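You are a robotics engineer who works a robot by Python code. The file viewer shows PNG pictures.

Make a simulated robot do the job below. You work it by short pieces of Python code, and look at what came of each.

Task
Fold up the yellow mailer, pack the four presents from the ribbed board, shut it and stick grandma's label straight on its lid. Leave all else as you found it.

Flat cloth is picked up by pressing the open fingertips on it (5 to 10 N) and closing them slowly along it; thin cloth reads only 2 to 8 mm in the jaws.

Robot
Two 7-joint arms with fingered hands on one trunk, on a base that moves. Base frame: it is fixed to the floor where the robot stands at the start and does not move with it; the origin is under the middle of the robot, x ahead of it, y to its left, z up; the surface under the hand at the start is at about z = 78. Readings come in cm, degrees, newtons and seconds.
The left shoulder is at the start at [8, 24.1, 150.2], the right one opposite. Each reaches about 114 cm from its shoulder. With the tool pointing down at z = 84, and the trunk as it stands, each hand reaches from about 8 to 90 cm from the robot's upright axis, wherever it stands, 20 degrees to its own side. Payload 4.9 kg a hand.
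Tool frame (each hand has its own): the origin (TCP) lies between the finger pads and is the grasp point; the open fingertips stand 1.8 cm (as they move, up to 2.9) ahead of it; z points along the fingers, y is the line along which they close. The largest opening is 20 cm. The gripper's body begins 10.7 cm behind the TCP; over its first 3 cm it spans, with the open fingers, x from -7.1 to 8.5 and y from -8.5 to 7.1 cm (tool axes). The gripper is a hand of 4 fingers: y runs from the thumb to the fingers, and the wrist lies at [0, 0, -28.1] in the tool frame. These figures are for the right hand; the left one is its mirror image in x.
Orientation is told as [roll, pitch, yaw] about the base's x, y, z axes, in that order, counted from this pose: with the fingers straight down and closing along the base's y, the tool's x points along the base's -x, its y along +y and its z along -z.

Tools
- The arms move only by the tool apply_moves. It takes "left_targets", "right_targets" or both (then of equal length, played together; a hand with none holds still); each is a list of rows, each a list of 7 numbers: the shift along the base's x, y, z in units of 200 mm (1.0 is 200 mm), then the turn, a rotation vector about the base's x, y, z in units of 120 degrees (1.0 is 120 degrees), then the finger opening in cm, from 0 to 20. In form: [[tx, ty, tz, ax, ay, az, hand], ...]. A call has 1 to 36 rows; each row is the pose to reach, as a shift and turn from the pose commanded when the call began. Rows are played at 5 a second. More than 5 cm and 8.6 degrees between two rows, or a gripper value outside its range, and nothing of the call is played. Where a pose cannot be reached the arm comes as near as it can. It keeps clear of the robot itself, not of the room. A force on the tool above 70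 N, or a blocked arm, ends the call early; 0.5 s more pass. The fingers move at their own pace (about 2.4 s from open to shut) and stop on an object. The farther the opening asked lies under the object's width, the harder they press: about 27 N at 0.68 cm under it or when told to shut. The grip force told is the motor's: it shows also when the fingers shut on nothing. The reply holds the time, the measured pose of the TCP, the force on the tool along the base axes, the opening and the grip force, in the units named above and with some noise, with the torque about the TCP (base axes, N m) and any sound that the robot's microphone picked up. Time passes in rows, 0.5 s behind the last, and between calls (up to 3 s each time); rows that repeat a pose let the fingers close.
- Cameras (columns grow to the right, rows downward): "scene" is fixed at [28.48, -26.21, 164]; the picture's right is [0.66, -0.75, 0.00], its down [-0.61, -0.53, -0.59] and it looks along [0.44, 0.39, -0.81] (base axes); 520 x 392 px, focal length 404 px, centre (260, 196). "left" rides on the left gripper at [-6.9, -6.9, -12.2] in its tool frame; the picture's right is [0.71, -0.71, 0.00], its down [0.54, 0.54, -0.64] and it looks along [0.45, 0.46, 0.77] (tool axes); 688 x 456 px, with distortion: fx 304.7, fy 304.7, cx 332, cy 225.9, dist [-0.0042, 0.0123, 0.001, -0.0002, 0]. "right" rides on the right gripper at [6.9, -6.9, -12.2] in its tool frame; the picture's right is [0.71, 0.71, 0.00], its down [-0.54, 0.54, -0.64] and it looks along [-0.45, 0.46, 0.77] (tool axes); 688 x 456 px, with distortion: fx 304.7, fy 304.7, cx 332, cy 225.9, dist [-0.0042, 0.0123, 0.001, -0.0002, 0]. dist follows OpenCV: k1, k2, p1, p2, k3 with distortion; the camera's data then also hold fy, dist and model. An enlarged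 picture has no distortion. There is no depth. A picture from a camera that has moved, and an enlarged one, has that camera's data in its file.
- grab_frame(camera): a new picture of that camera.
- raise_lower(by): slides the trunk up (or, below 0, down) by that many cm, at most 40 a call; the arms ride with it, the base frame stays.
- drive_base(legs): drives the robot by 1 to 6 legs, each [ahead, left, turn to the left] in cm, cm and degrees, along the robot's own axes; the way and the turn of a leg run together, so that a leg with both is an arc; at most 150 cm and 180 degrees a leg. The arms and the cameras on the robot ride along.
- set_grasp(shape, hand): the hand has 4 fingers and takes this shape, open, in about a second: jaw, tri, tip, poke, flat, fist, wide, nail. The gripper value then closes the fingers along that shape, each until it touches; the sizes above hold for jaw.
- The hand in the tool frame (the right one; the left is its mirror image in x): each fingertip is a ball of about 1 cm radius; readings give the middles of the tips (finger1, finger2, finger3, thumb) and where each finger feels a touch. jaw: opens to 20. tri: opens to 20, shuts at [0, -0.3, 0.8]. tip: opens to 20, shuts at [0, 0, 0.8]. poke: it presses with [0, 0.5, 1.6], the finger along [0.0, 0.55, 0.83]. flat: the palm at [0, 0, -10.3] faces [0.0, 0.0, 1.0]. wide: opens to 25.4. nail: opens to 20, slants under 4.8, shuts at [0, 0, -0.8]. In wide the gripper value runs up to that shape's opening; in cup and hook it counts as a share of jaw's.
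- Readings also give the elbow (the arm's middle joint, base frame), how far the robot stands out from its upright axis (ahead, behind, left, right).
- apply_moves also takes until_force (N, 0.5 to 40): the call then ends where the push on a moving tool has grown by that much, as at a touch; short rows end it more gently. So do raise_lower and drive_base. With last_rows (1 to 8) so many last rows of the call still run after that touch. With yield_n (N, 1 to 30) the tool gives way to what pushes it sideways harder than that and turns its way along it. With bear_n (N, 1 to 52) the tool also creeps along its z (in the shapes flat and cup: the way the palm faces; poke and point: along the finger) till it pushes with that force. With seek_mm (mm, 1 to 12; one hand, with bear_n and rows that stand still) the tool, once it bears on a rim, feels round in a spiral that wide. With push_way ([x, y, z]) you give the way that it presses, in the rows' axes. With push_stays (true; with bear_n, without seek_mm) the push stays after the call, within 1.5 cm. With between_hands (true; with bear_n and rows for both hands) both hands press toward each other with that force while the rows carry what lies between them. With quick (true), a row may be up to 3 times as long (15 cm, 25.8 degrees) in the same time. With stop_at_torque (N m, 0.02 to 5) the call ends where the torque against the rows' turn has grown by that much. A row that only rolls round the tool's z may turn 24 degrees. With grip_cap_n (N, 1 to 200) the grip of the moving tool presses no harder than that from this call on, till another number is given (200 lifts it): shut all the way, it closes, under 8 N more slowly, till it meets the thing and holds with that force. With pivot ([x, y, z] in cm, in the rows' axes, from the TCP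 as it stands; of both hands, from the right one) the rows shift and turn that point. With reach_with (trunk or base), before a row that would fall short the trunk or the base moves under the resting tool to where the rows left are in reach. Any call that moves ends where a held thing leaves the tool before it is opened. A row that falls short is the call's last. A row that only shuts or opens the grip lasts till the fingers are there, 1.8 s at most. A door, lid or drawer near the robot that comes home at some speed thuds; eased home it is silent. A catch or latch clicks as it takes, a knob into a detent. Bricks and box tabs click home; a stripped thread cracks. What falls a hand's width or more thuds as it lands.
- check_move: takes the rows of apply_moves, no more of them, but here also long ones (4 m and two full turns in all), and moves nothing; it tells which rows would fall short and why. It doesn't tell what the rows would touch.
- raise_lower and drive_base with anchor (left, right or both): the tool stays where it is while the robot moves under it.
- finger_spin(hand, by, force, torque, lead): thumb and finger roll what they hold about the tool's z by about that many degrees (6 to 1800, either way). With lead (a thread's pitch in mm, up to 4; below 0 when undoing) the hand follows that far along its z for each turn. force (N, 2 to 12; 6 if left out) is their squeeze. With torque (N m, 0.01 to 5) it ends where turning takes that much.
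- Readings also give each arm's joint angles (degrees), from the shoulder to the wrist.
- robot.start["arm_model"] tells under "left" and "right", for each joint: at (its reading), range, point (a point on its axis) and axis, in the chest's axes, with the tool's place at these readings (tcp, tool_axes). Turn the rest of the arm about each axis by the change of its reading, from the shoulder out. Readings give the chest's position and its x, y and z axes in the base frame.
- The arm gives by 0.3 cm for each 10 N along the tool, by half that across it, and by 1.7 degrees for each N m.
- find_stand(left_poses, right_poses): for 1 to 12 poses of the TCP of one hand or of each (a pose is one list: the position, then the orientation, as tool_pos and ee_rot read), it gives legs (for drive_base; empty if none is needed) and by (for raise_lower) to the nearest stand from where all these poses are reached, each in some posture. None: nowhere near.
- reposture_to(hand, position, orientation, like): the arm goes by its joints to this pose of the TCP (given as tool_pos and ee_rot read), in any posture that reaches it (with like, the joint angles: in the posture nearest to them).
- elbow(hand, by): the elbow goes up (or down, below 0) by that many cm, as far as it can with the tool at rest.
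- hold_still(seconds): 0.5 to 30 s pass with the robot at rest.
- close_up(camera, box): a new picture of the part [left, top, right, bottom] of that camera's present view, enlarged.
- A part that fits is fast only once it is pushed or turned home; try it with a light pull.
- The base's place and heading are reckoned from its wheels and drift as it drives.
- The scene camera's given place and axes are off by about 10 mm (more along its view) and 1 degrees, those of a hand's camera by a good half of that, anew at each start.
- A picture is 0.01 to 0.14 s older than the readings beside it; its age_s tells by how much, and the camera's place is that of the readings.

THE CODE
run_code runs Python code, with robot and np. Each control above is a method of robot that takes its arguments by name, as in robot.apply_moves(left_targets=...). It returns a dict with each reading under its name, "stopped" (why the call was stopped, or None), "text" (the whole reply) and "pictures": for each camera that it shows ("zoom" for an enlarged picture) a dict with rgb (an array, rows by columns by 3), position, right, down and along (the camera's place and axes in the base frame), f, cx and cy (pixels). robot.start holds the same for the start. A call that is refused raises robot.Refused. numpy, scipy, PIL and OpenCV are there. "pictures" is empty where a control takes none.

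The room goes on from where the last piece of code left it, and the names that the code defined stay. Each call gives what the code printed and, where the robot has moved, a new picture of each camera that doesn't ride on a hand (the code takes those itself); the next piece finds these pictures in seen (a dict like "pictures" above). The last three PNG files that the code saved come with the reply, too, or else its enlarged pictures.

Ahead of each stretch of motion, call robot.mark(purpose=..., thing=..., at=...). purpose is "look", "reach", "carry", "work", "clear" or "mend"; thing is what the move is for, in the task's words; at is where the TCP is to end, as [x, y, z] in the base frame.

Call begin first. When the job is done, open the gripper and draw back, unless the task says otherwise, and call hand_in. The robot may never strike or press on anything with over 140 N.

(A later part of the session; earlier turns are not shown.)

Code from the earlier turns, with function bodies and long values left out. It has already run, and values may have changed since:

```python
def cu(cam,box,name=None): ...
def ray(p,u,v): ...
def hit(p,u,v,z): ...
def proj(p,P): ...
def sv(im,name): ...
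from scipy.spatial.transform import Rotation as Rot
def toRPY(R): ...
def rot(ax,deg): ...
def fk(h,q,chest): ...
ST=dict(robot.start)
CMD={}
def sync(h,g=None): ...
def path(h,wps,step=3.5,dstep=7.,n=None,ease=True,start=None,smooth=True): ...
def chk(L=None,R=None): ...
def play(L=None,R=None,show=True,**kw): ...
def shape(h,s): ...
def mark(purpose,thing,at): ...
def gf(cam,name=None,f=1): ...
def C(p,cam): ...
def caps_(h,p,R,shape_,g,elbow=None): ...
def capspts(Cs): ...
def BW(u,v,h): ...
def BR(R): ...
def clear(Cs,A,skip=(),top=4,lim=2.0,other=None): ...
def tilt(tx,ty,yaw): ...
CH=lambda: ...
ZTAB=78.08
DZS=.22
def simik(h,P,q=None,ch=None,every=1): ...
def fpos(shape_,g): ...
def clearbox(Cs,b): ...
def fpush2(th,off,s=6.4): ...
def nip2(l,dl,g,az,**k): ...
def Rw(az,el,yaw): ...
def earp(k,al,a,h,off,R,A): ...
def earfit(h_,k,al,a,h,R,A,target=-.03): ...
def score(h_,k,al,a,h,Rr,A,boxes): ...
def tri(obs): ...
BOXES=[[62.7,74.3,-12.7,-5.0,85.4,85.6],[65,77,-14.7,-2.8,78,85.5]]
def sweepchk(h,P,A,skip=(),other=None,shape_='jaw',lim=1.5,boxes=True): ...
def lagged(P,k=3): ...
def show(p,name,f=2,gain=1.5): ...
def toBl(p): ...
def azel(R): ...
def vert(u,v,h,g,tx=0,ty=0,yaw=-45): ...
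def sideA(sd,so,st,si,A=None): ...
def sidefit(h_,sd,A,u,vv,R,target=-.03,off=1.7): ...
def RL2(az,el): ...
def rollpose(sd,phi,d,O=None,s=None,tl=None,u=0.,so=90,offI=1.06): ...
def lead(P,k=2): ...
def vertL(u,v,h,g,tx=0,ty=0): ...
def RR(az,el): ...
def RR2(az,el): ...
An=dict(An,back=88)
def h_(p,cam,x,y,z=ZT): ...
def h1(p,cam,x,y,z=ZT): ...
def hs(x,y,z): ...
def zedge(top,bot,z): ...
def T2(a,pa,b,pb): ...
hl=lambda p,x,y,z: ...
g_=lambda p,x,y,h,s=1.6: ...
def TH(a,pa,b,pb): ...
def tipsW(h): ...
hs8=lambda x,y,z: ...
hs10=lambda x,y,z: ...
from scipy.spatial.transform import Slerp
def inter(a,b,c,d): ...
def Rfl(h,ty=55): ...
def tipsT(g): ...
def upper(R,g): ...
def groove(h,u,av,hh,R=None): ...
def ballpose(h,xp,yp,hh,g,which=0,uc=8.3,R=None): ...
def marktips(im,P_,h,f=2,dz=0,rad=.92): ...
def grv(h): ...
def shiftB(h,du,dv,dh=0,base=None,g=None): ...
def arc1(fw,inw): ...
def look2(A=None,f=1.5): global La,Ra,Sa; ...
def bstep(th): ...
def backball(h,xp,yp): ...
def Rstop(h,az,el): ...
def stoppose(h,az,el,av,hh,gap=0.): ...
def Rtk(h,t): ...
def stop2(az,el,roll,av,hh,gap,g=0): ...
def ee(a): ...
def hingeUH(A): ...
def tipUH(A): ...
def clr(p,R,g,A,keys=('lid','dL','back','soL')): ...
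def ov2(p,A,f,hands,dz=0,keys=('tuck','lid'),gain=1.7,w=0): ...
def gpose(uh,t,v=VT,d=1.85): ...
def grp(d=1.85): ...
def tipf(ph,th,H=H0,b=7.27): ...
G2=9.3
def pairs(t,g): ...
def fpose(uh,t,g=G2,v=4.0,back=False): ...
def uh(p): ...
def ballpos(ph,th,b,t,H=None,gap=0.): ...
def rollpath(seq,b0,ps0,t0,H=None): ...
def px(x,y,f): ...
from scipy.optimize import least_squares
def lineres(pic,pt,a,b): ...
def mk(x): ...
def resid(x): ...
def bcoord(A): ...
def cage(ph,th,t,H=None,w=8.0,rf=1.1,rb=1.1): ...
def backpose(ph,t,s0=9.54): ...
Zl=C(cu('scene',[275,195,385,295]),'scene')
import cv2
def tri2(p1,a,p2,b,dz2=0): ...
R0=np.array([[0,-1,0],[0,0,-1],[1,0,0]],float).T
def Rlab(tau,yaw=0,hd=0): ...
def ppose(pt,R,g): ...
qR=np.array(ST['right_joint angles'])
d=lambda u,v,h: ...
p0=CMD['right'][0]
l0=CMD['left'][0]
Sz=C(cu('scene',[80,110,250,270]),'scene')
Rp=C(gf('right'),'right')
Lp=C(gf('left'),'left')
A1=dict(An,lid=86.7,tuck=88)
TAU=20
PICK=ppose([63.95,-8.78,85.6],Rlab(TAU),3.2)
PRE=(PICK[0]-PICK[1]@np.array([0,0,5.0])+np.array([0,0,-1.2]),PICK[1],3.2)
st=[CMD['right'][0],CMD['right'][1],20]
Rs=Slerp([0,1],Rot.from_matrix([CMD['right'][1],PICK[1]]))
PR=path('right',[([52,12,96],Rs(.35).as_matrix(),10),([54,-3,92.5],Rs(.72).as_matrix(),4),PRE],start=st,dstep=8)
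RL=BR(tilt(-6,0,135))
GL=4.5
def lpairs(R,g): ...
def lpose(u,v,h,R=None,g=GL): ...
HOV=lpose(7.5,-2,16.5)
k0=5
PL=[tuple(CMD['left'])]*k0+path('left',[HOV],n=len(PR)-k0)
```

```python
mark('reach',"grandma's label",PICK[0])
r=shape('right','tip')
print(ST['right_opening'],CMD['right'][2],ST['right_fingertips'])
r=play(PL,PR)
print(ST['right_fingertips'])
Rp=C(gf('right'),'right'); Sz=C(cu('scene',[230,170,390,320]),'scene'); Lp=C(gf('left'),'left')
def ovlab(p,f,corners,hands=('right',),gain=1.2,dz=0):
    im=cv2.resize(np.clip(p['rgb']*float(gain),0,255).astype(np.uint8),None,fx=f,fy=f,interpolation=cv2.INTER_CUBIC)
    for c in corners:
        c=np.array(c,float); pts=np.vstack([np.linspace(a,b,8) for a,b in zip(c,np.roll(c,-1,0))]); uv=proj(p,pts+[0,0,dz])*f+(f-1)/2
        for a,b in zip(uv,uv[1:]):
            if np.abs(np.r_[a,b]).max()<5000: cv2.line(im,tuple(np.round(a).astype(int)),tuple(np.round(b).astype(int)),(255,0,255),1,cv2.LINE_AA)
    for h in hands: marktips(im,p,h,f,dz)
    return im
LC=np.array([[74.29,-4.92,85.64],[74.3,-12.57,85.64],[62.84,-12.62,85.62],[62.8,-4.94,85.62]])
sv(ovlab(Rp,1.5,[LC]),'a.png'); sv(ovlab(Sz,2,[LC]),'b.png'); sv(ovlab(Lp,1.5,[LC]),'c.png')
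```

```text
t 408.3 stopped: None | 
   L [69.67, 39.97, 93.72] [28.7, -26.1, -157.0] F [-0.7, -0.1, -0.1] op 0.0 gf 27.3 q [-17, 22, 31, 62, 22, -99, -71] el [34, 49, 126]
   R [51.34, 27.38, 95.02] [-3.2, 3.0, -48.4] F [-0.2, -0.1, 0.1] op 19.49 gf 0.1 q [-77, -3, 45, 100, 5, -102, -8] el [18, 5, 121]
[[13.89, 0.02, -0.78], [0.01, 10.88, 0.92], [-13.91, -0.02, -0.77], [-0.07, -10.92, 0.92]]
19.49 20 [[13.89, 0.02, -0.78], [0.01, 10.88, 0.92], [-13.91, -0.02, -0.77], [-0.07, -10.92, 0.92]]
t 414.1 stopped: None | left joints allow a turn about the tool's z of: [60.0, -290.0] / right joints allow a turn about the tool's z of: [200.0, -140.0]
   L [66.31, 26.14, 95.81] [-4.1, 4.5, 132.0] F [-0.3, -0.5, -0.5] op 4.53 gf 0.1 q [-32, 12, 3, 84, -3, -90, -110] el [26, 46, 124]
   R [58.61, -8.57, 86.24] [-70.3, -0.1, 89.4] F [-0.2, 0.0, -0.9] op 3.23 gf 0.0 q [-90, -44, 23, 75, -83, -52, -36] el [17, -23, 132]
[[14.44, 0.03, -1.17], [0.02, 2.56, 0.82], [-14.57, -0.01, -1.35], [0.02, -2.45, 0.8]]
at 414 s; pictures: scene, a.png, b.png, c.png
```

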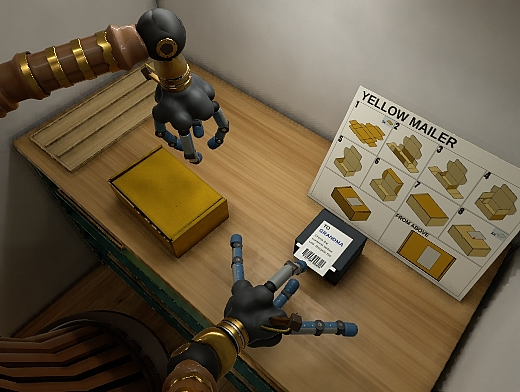

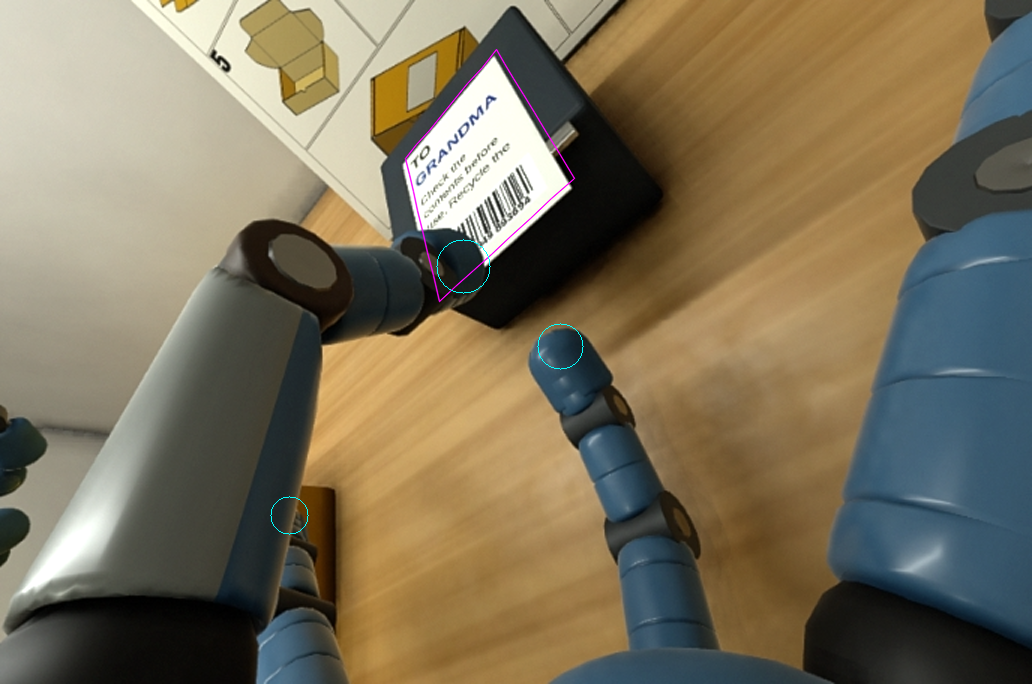

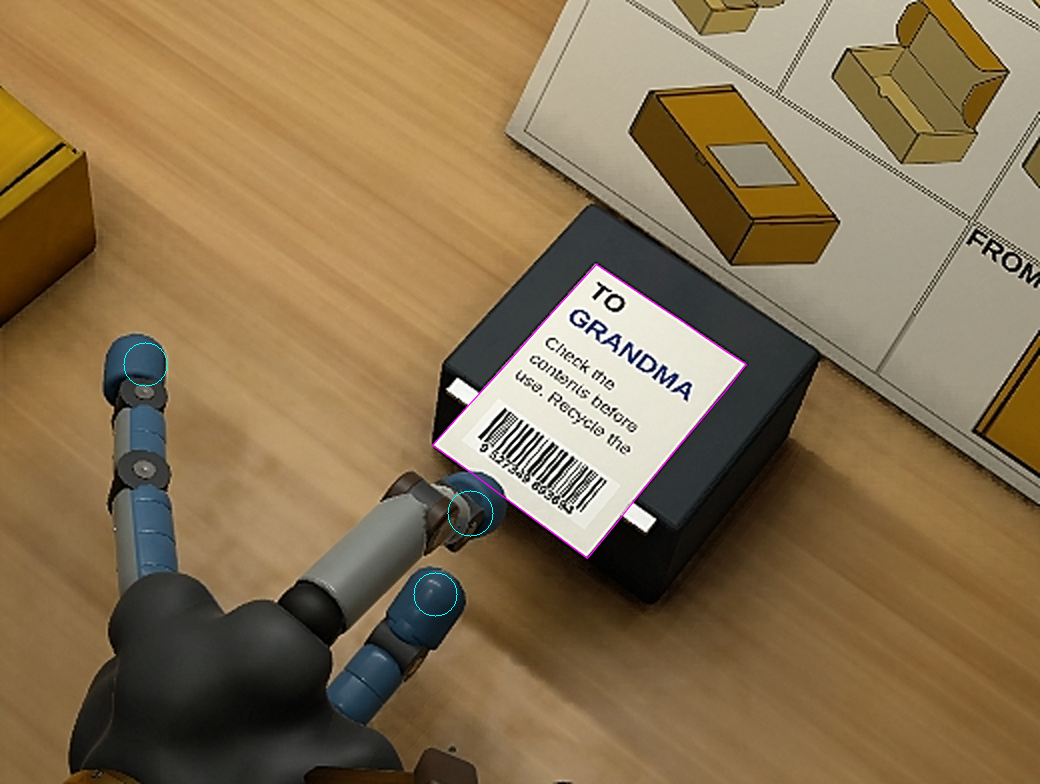

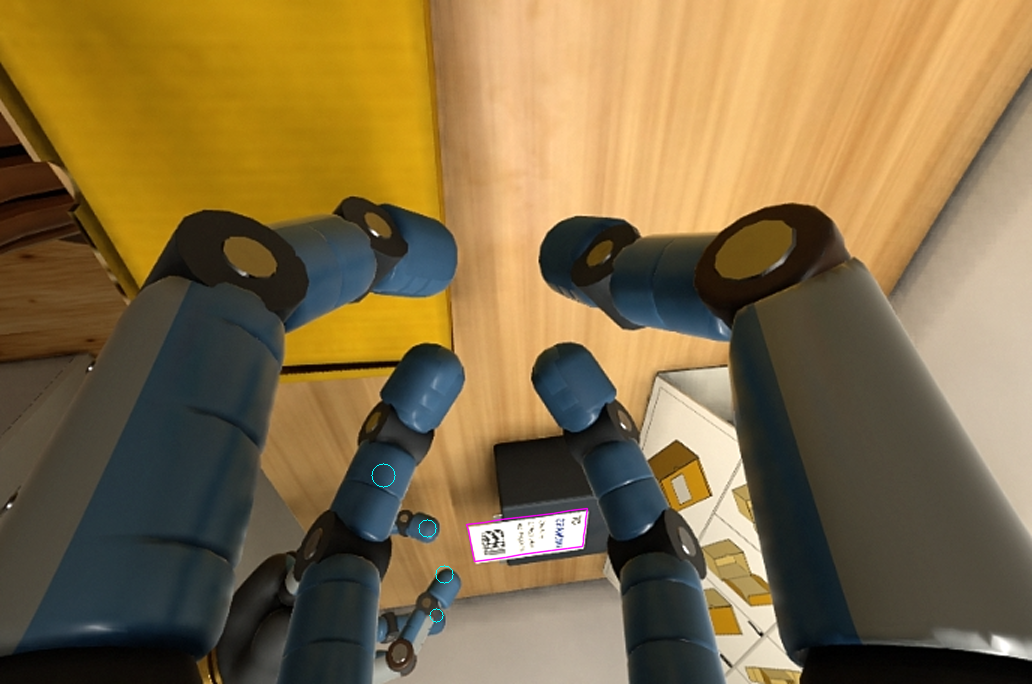

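```python
Rz=C(cu('right',[240,10,420,230]),'right'); sv(ovlab(Rz,1.5,[LC]),'a.png')
for z in(85.4,85.6):
    print(z,[np.round(hit(Rp,*px(*a,1.5),z),2) for a in((403,164),(497,53),(572,188),(500,252))])
print(tri2(Zl,px(465,640,2),Rp,px(572,188,1.5)),tri2(Zl,px(702,350,2),Rp,px(497,53,1.5)),tri2(Zl,px(477,199,2),Rp,px(403,164,1.5)))
```

```text
85.4 [array([74.5 , -4.46, 85.4 ]), array([ 74.45, -12.46,  85.4 ]), array([ 62.73, -12.34,  85.4 ]), array([62.77, -8.54, 85.4 ])]
85.6 [array([74.07, -4.64, 85.6 ]), array([ 74.02, -12.5 ,  85.6 ]), array([ 62.5 , -12.38,  85.6 ]), array([62.54, -8.65, 85.6 ])]
(array([ 63.16486256, -12.53643293,  84.98866861]), np.float64(0.2849841117658389)) (array([ 74.45415949, -12.51429156,  85.38885079]), np.float64(0.05967006618469901)) (array([74.37912367, -4.86387342, 85.50125282]), np.float64(0.32619354619127455))
at 414 s; pictures: a.png
```

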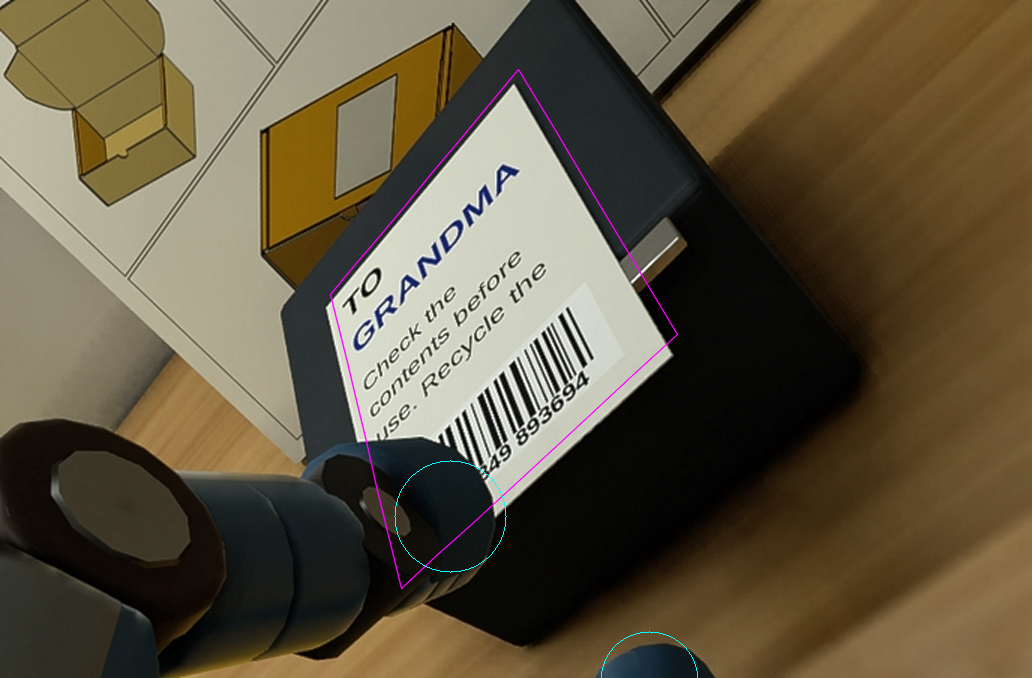

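```python
sync('right',3.2)
PICK=ppose([63.85,-8.55,85.5],Rlab(15),2.2)
P=path('right',[PICK],n=5)
for a in P:
    Cs=caps_('right',a[0],a[1],'tip',a[2]); print(a[0].round(1),clear(Cs,An,top=2,lim=3),[clearbox(Cs,b_) for b_ in BOXES])
mark('reach',"grandma's label",PICK[0])
P+=[(PICK[0],PICK[1],1.2),(PICK[0],PICK[1],0),(PICK[0],PICK[1],0)]
r=play(None,P,grip_cap_n=12)
print(ST['right_fingertips'])
Rp=C(gf('right'),'right'); Sz=C(cu('scene',[260,190,380,300]),'scene'); Lz=C(cu('left',[250,300,420,410]),'left')
sv(ovlab(Rp,1.5,[LC]),'a.png'); sv(ovlab(Sz,2,[LC]),'b.png'); sv(ovlab(Lz,1.5,[LC]),'c.png')
```

```text
[59.4 -8.6 86.2] [(2.2, 'p1', 'table')] [(2.1, 'd3'), (3.9, 'd3')]
[60.3 -8.6 86. ] [(2.0, 'p1', 'table')] [(1.6, 'd3'), (3.1, 'd3')]
[61.3 -8.6 85.9] [(1.9, 'p1', 'table')] [(1.2, 'd3'), (2.2, 'd3')]
[62.3 -8.6 85.8] [(1.7, 'p1', 'table')] [(0.9, 'd1'), (1.5, 'd1')]
[63.  -8.6 85.7] [(1.6, 'p1', 'table')] [(0.9, 'd1'), (0.7, 'd1')]
t 417.4 stopped: stopped in row 7 (right hand): the held thing left the tool; the commanded pose is now the measured one | left_mean force: [-0.21, 0.03, -0.12] / right_mean force: [-0.07, 0.19, 0.5] / right_touch: [-, [0.0, 0.04, 0.17], -, [0.01, -0.21, 0.6]] / right joints allow a turn about the tool's z of: [200.0, -140.0] / stopped in row 7 (right hand): the held thing left the tool; the commanded pose is now the measured one
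   L [66.31, 26.13, 95.8] [-4.1, 4.5, 132.0] F [-0.2, 0.0, -0.3] op 4.53 gf 0.1 q [-32, 12, 3, 84, -3, -90, -110] el [26, 46, 124]
   R [62.81, -8.75, 85.9] [-74.9, 0.0, 90.3] F [-0.5, 0.0, 0.7] op 1.21 gf 11.8 q [-91, -39, 30, 65, -94, -50, -28] el [18, -20, 129]
[[13.74, -0.08, -0.65], [0.02, 0.74, 0.25], [-13.88, 0.0, -0.61], [0.01, -0.88, 0.4]]
at 417 s; pictures: scene, a.png, b.png, c.png
```

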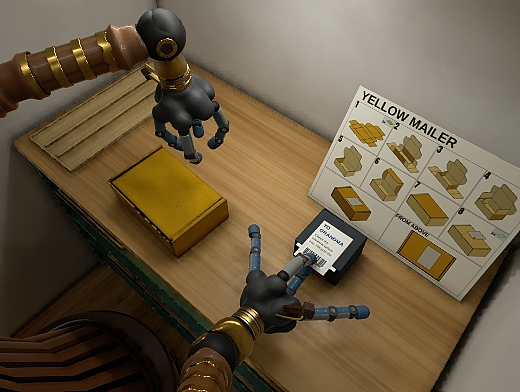

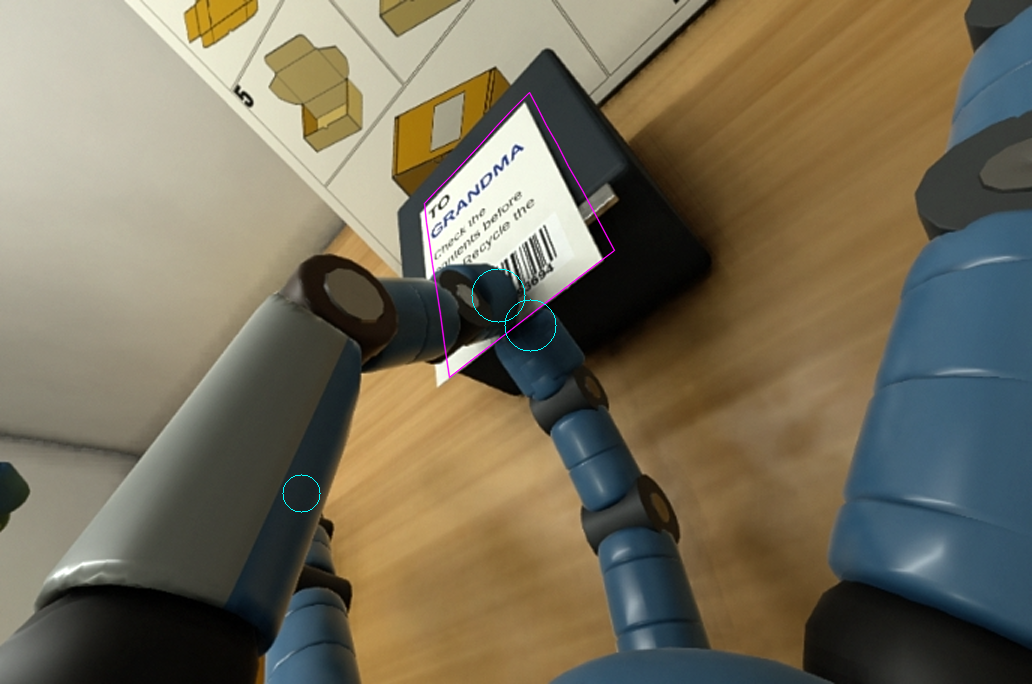

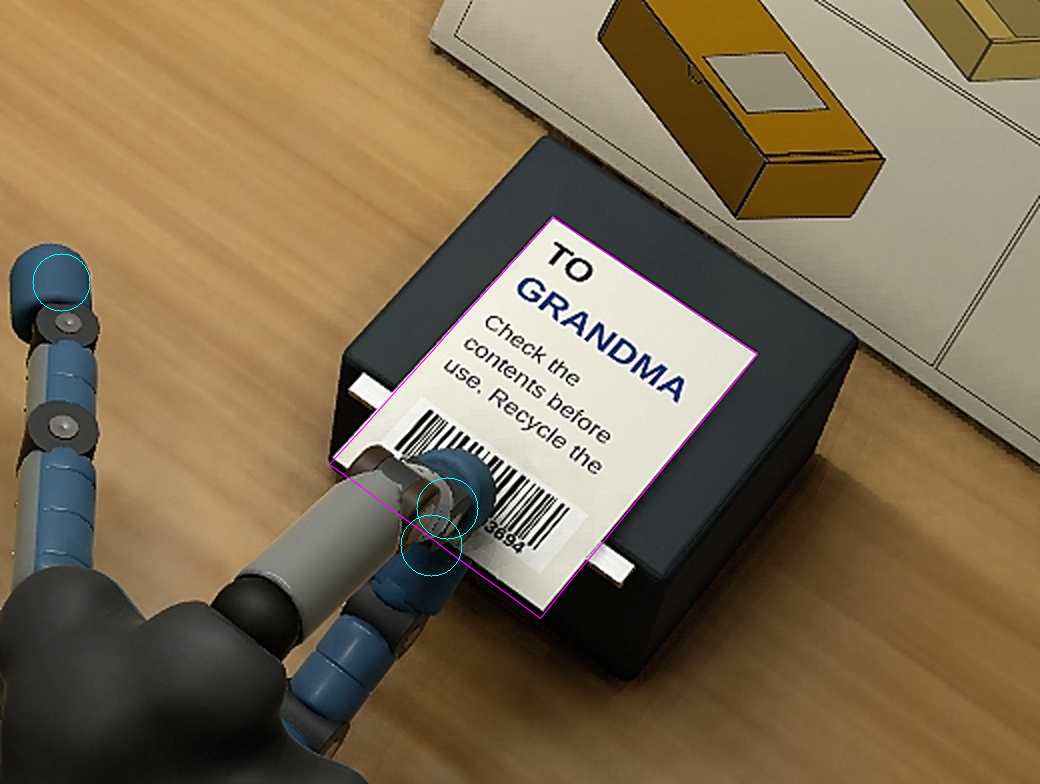

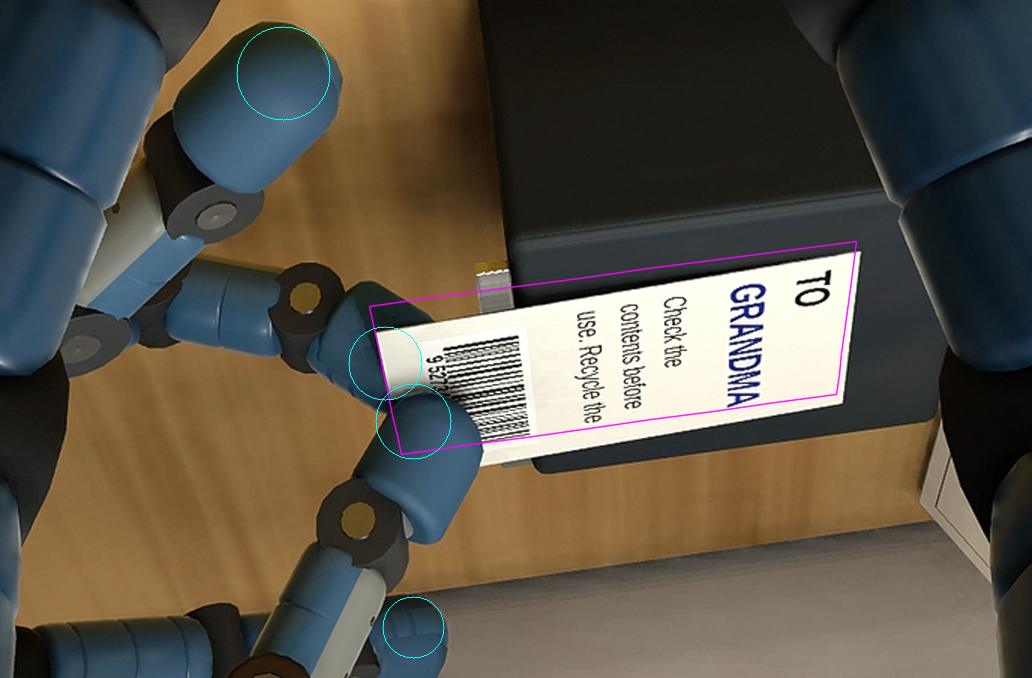

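```python
print(r['text'])
Lz=C(cu('left',[290,340,350,395]),'left'); sv(ovlab(Lz,1.5,[],gain=1.4),'a.png')
Rz=C(cu('right',[275,150,420,275]),'right'); sv(ovlab(Rz,1.5,[],gain=1.5),'b.png')
Sz=C(cu('scene',[285,240,335,285]),'scene'); sv(ovlab(Sz,2,[],hands=(),gain=1.4),'c.png')
```

```text
clock: 417.4
left_tool_pos: [66.31, 26.13, 95.8]
left_ee_rot: [-4.1, 4.5, 132.0]
left_ft_force: [-0.2, 0.0, -0.3]
left_mean force: [-0.21, 0.03, -0.12]
left_moment: [-0.01, 0.03, -0.02]
left_opening: 4.53
left_grasp_force: 0.1
left_shape: jaw
left_fingertips: [[-3.21, -0.11, 0.79], [-0.02, 3.19, 0.8], [3.19, -0.09, 0.82], [-0.06, -3.14, 0.81]]
left_joint angles: [-31.5, 12.5, 2.7, 83.8, -2.9, -90.5, -109.9]
left_elbow: [26.44, 46.03, 123.87]
right_tool_pos: [62.81, -8.75, 85.9]
right_ee_rot: [-74.9, 0.0, 90.3]
right_ft_force: [-0.5, 0.0, 0.7]
right_mean force: [-0.07, 0.19, 0.5]
right_moment: [0.0, 0.0, 0.01]
right_opening: 1.21
right_grasp_force: 11.8
right_shape: tip
right_fingertips: [[13.74, -0.08, -0.65], [0.02, 0.74, 0.25], [-13.88, 0.0, -0.61], [0.01, -0.88, 0.4]]
right_touch: [-, [0.0, 0.04, 0.17], -, [0.01, -0.21, 0.6]]
right_joint angles: [-91.4, -38.9, 29.7, 65.4, -93.6, -50.5, -28.4]
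right_elbow: [18.17, -20.4, 129.25]
right joints allow a turn about the tool's z of: [200.0, -140.0]
trunk travel left (down, up): [-68.0, 16.0]
robot x, y, heading: [6.97, 28.93, 0.7]
stands out: [66.1, 30.0, 34.5, 58.2]
chest position: [7.37, 28.66, 166.23]
chest axes: [[0.9999, 0.0103, -0.0027], [-0.0103, 0.9999, 0.0018], [0.0027, -0.0018, 1.0]]
stopped in row 7 (right hand): the held thing left the tool; the commanded pose is now the measured one
at 417 s; pictures: a.png, b.png, c.png
```

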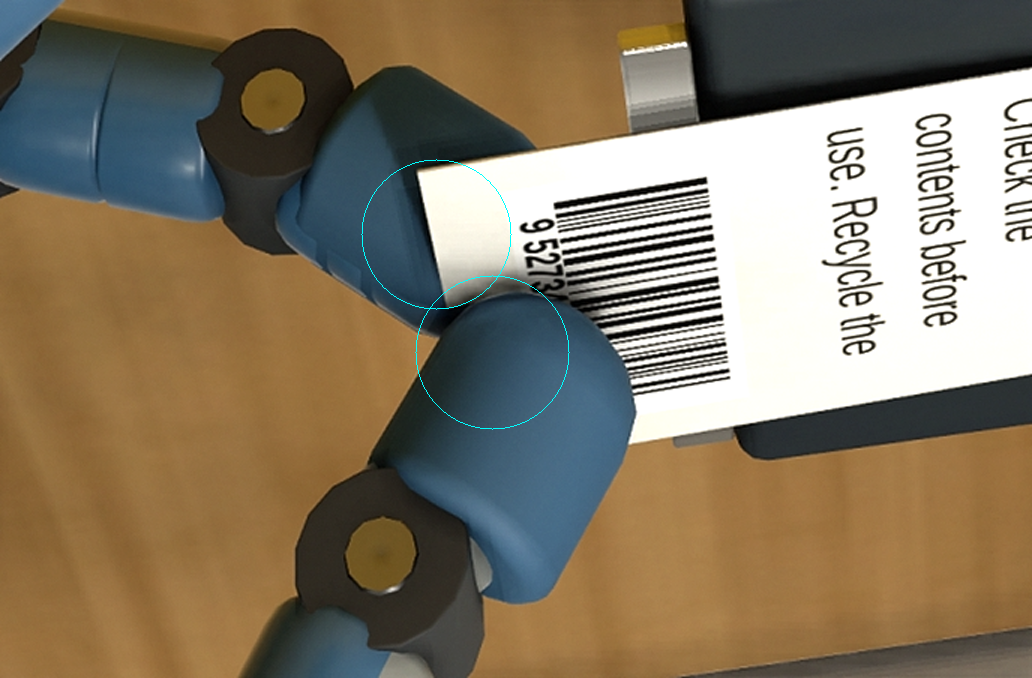

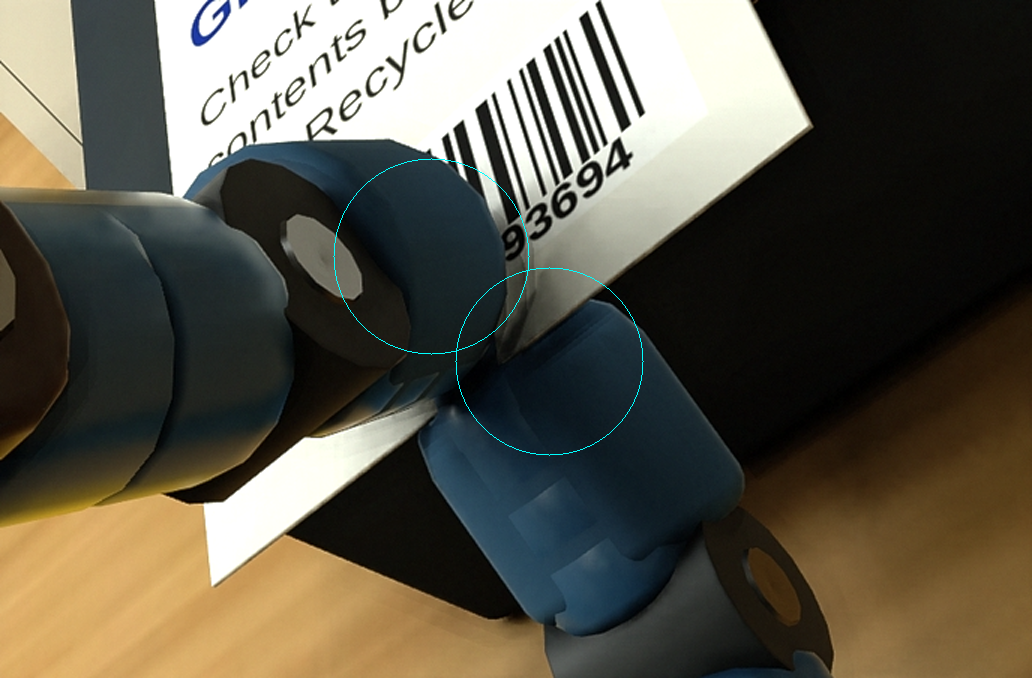

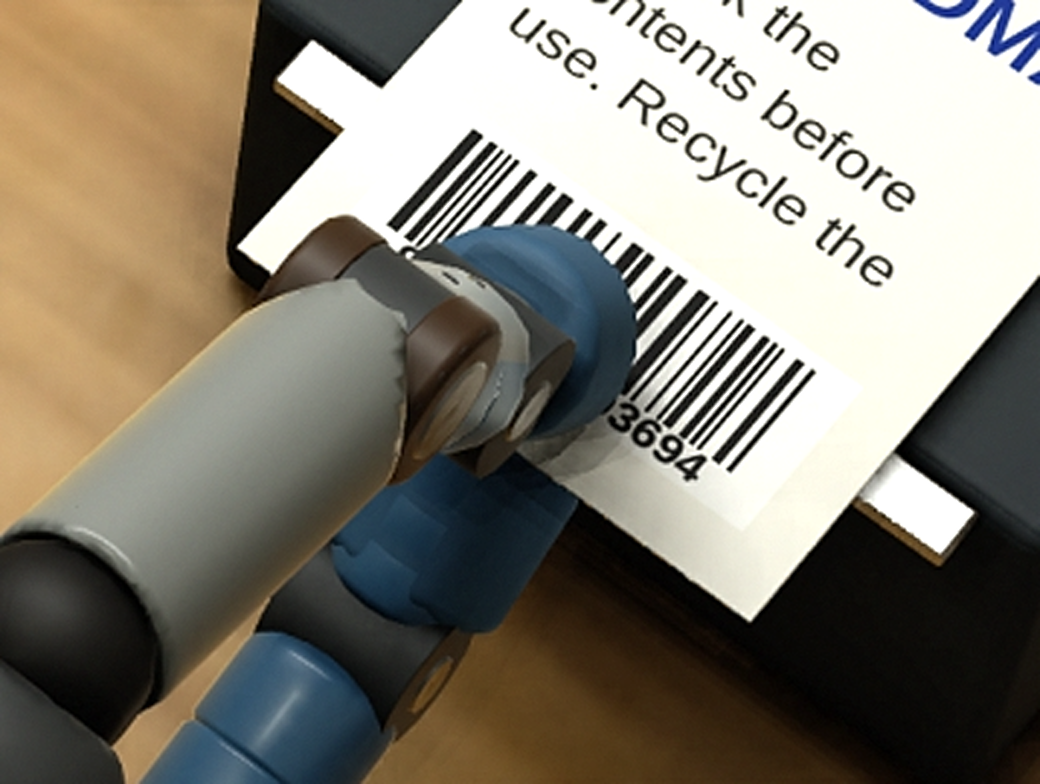

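```python
sync('right',0)
p0=CMD['right'][0]; R_=CMD['right'][1]; p1=p0+np.array([.8,.1,-.25])
P=[(p0,R_,1.6),(p0+[0,0,-.1],R_,1.6),((p0+p1)/2+[0,0,-.05],R_,1.6),(p1,R_,1.6),(p1,R_,0),(p1,R_,0)]
mark('mend',"grandma's label",p1)
r=play(None,P,grip_cap_n=6)
print(ST['right_fingertips'],ST.get('right_touch'))
Lz=C(cu('left',[290,340,350,395]),'left'); sv(ovlab(Lz,1.5,[],gain=1.4),'a.png')
Rz=C(cu('right',[255,100,440,275]),'right'); sv(ovlab(Rz,1.5,[],gain=1.5),'b.png')
Sz=C(cu('scene',[275,200,375,295]),'scene'); sv(ovlab(Sz,2,[LC],hands=(),gain=1.2),'c.png')
```

```text
t 420.3 stopped: None | left_mean force: [-0.22, 0.33, -0.3] / right_mean force: [0.3, 0.1, 1.81] / right_touch: [-, [-0.1, 0.01, 0.42], -, [0.04, -0.05, 0.93]] / right joints allow a turn about the tool's z of: [200.0, -170.0]
   L [66.32, 26.13, 95.8] [-4.1, 4.5, 132.0] F [0.1, 1.0, 0.5] op 4.53 gf 0.0 q [-32, 12, 3, 84, -3, -90, -110] el [26, 46, 124]
   R [63.54, -8.61, 85.68] [-74.9, 0.0, 90.3] F [0.0, -0.6, 3.0] op 0.0 gf 6.0 q [-92, -38, 32, 64, -95, -49, -28] el [19, -19, 129]
[[13.69, -0.05, -0.64], [0.01, 0.76, 0.68], [-13.5, 0.02, -0.48], [0.06, -0.72, 0.79]] [None, [-0.1, 0.01, 0.42], None, [0.04, -0.05, 0.93]]
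at 420 s; pictures: scene, a.png, b.png, c.png
```

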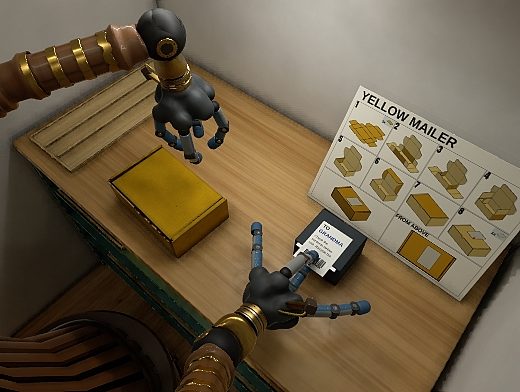

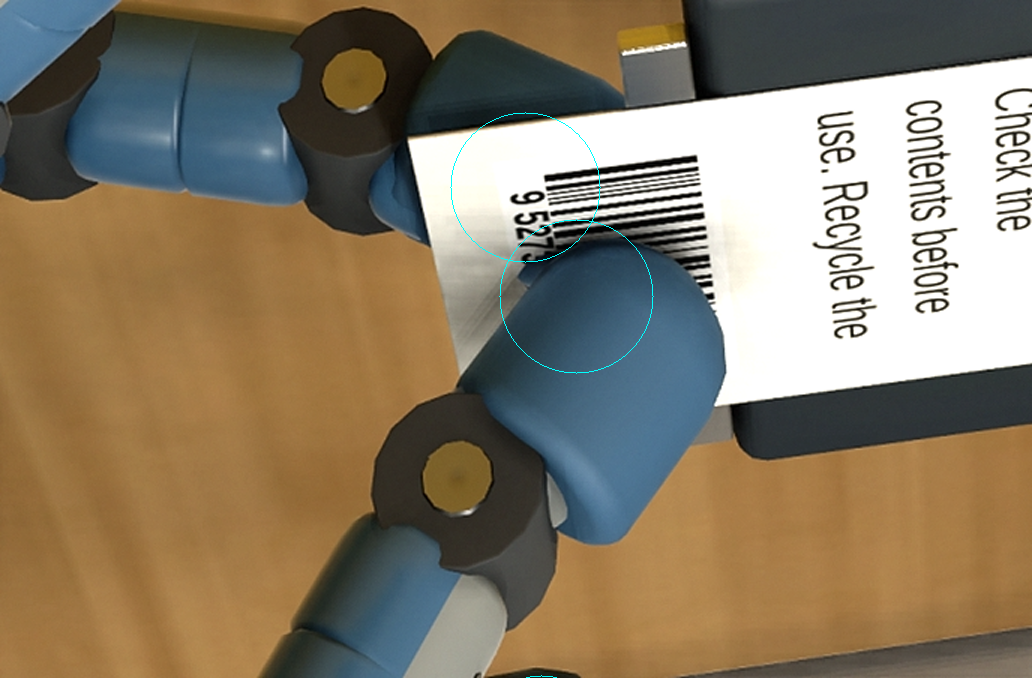

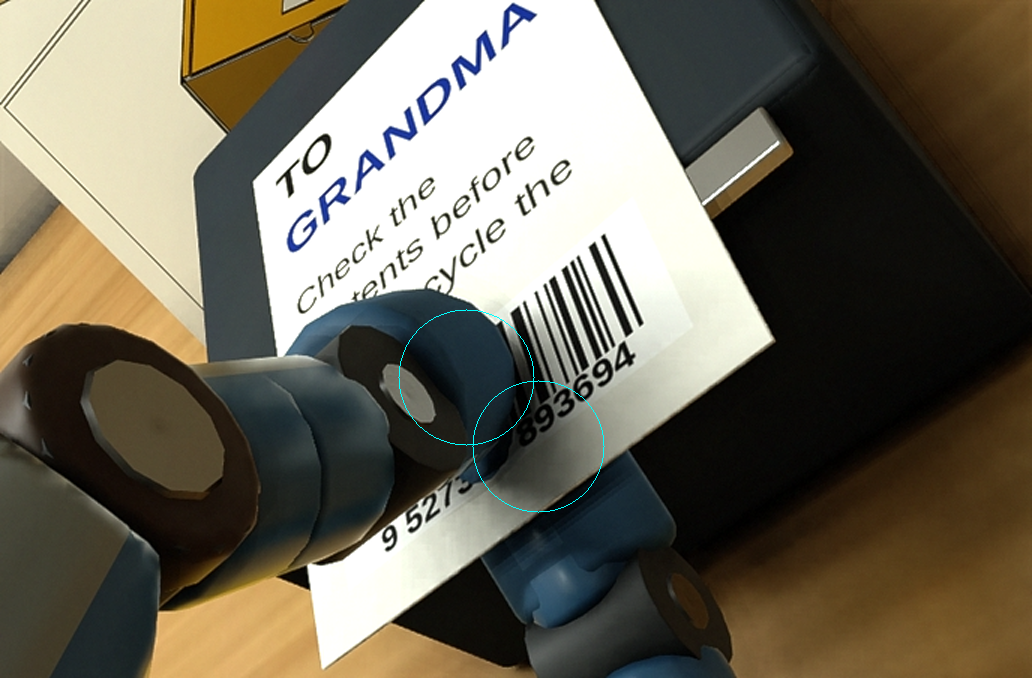

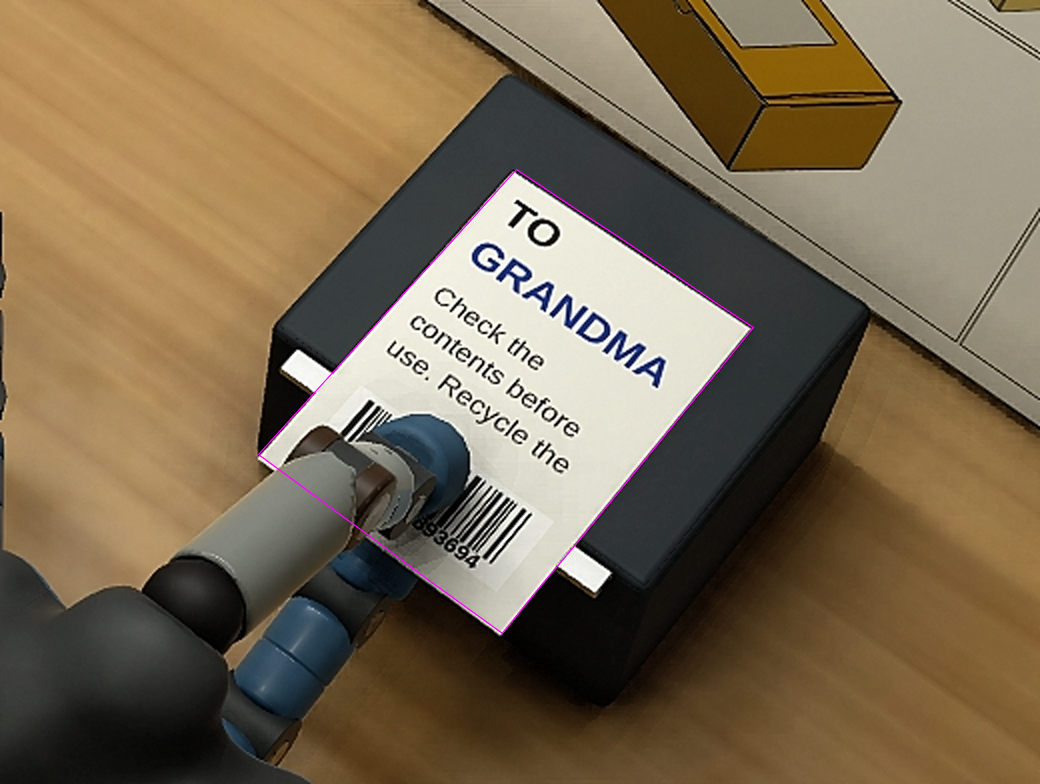

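```python
p0=CMD['right'][0]; R_=CMD['right'][1]
P=[(p0+np.array(o),R_,0) for o in((0,0,.5),(-.1,0,1.2),(-.3,0,2.1),(-.7,0,3.2),(-1.3,.2,4.4),(-2,.8,5.5),(-2.6,1.8,6.2))]
mark('carry',"grandma's label",P[-1][0])
r=play(None,P)
print(ST['right_fingertips'],ST.get('right_touch'))
Lz=C(cu('left',[240,310,410,440]),'left'); sv(ovlab(Lz,1.5,[],gain=1.2),'a.png')
Rp=C(gf('right'),'right'); sv(ovlab(Rp,1.5,[],gain=1.2),'b.png')
Sz=C(cu('scene',[255,190,375,300]),'scene'); sv(ovlab(Sz,2,[LC],hands=(),gain=1.1),'c.png')
```

```text
t 422.1 stopped: None | right_touch: [-, [0.0, -0.04, 0.74], -, [-0.01, -0.07, 0.76]] / right joints allow a turn about the tool's z of: [210.0, -130.0]
   L [66.3, 26.14, 95.81] [-4.1, 4.5, 132.0] F [0.0, -0.4, 0.5] op 4.53 gf 0.1 q [-32, 12, 3, 84, -3, -90, -110] el [26, 46, 124]
   R [61.14, -6.88, 91.96] [-74.7, 0.0, 90.0] F [0.9, 0.1, 0.3] op 0.0 gf 5.5 q [-82, -44, 27, 82, -89, -48, -41] el [14, -24, 131]
[[11.58, 0.03, 0.67], [0.01, 0.76, 0.68], [-11.52, 0.05, 0.68], [0.06, -0.72, 0.79]] [None, [0.0, -0.04, 0.74], None, [-0.01, -0.07, 0.76]]
at 422 s; pictures: scene, a.png, b.png, c.png
```

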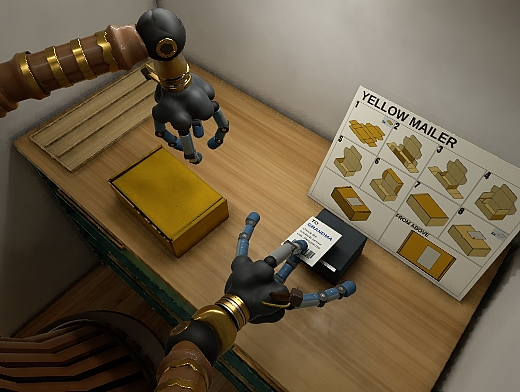

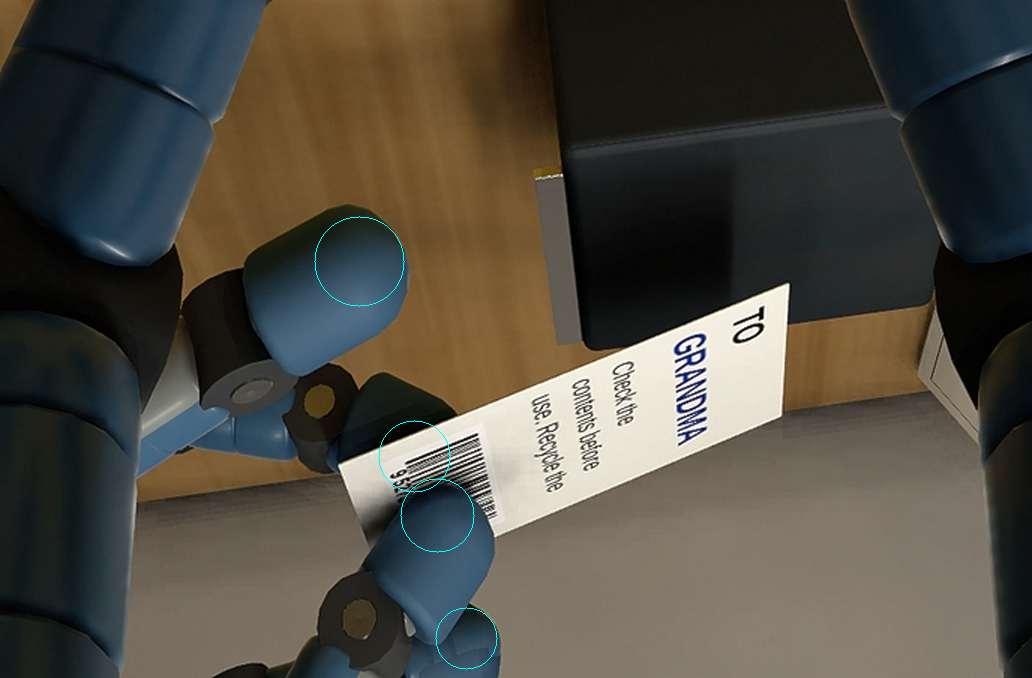

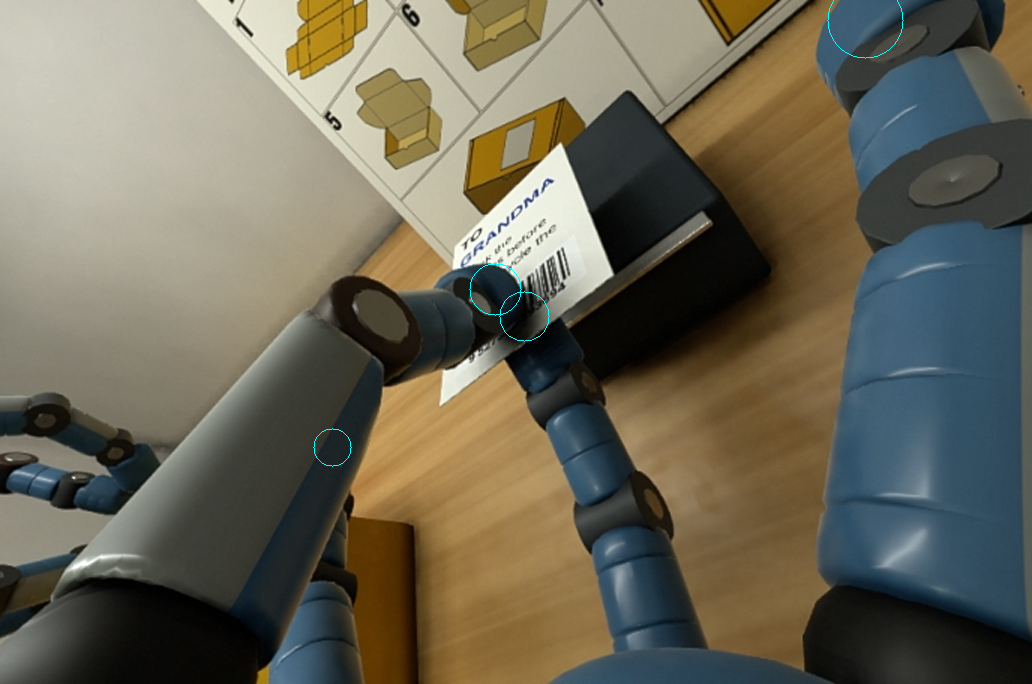

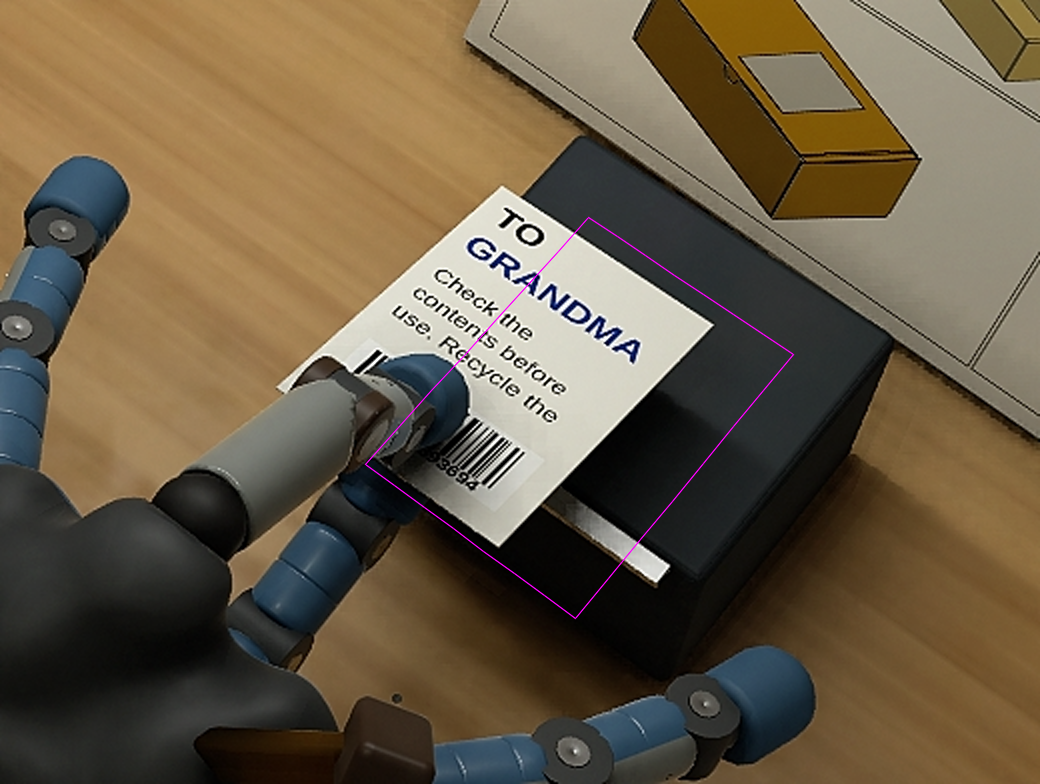

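```python
LW,LL=7.65,11.48
LQ={'bl':(LL/2,LW/2,0),'br':(LL/2,-LW/2,0),'fr':(-LL/2,-LW/2,0),'fl':(-LL/2,LW/2,0)}
def fitlab(obs,x0):
    def f(x):
        R=Rot.from_euler('xyz',x[3:],degrees=True).as_matrix(); o=[]
        for pic,k,a,ff in obs:
            oo,dd=ray(pic,*px(*a,ff)); o+=list(np.cross(dd,R@np.array(LQ[k])+x[:3]-oo))
        return np.array(o)
    s=least_squares(f,x0); print(s.x.round(2),'res',np.abs(s.fun).max().round(2)); return s.x
oS=[(Sz,'bl',(501,186),2),(Sz,'br',(714,324),2),(Sz,'fr',(498,547),2),(Sz,'fl',(276,387),2)]
oL=[(Lz,'bl',(789,283),1.5),(Lz,'br',(783,416),1.5),(Lz,'fl',(338,463),1.5)]
oR=[(Rp,'br',(562,144),1.5),(Rp,'fr',(614,275),1.5),(Rp,'fl',(440,405),1.5),(Rp,'bl',(456,244),1.5)]
x0=[66,-7,90,0,15,0]
xa=fitlab(oS+oL+oR,x0); xs=fitlab(oS+oL,x0); xr=fitlab(oR,x0); xss=fitlab(oS,x0)
Sb=C(cu('scene',[95,130,245,270]),'scene'); A1=dict(An)
ov2(Sb,A1,2,[],dz=DZS,gain=1.3,keys=('lid',),w=-.14).save('a.png')
show(Sb,'b.png',2,1.4)
```

```text
[65.59 -7.04 90.82  0.21 13.29  0.34] res 0.35
[65.69 -7.21 90.99 -0.74 13.45  0.29] res 0.13
[65.45 -6.78 90.54  0.09 13.62  0.11] res 0.05
[65.75 -7.13 90.71 -0.84 13.76  0.37] res 0.02
at 422 s; pictures: a.png, b.png
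```

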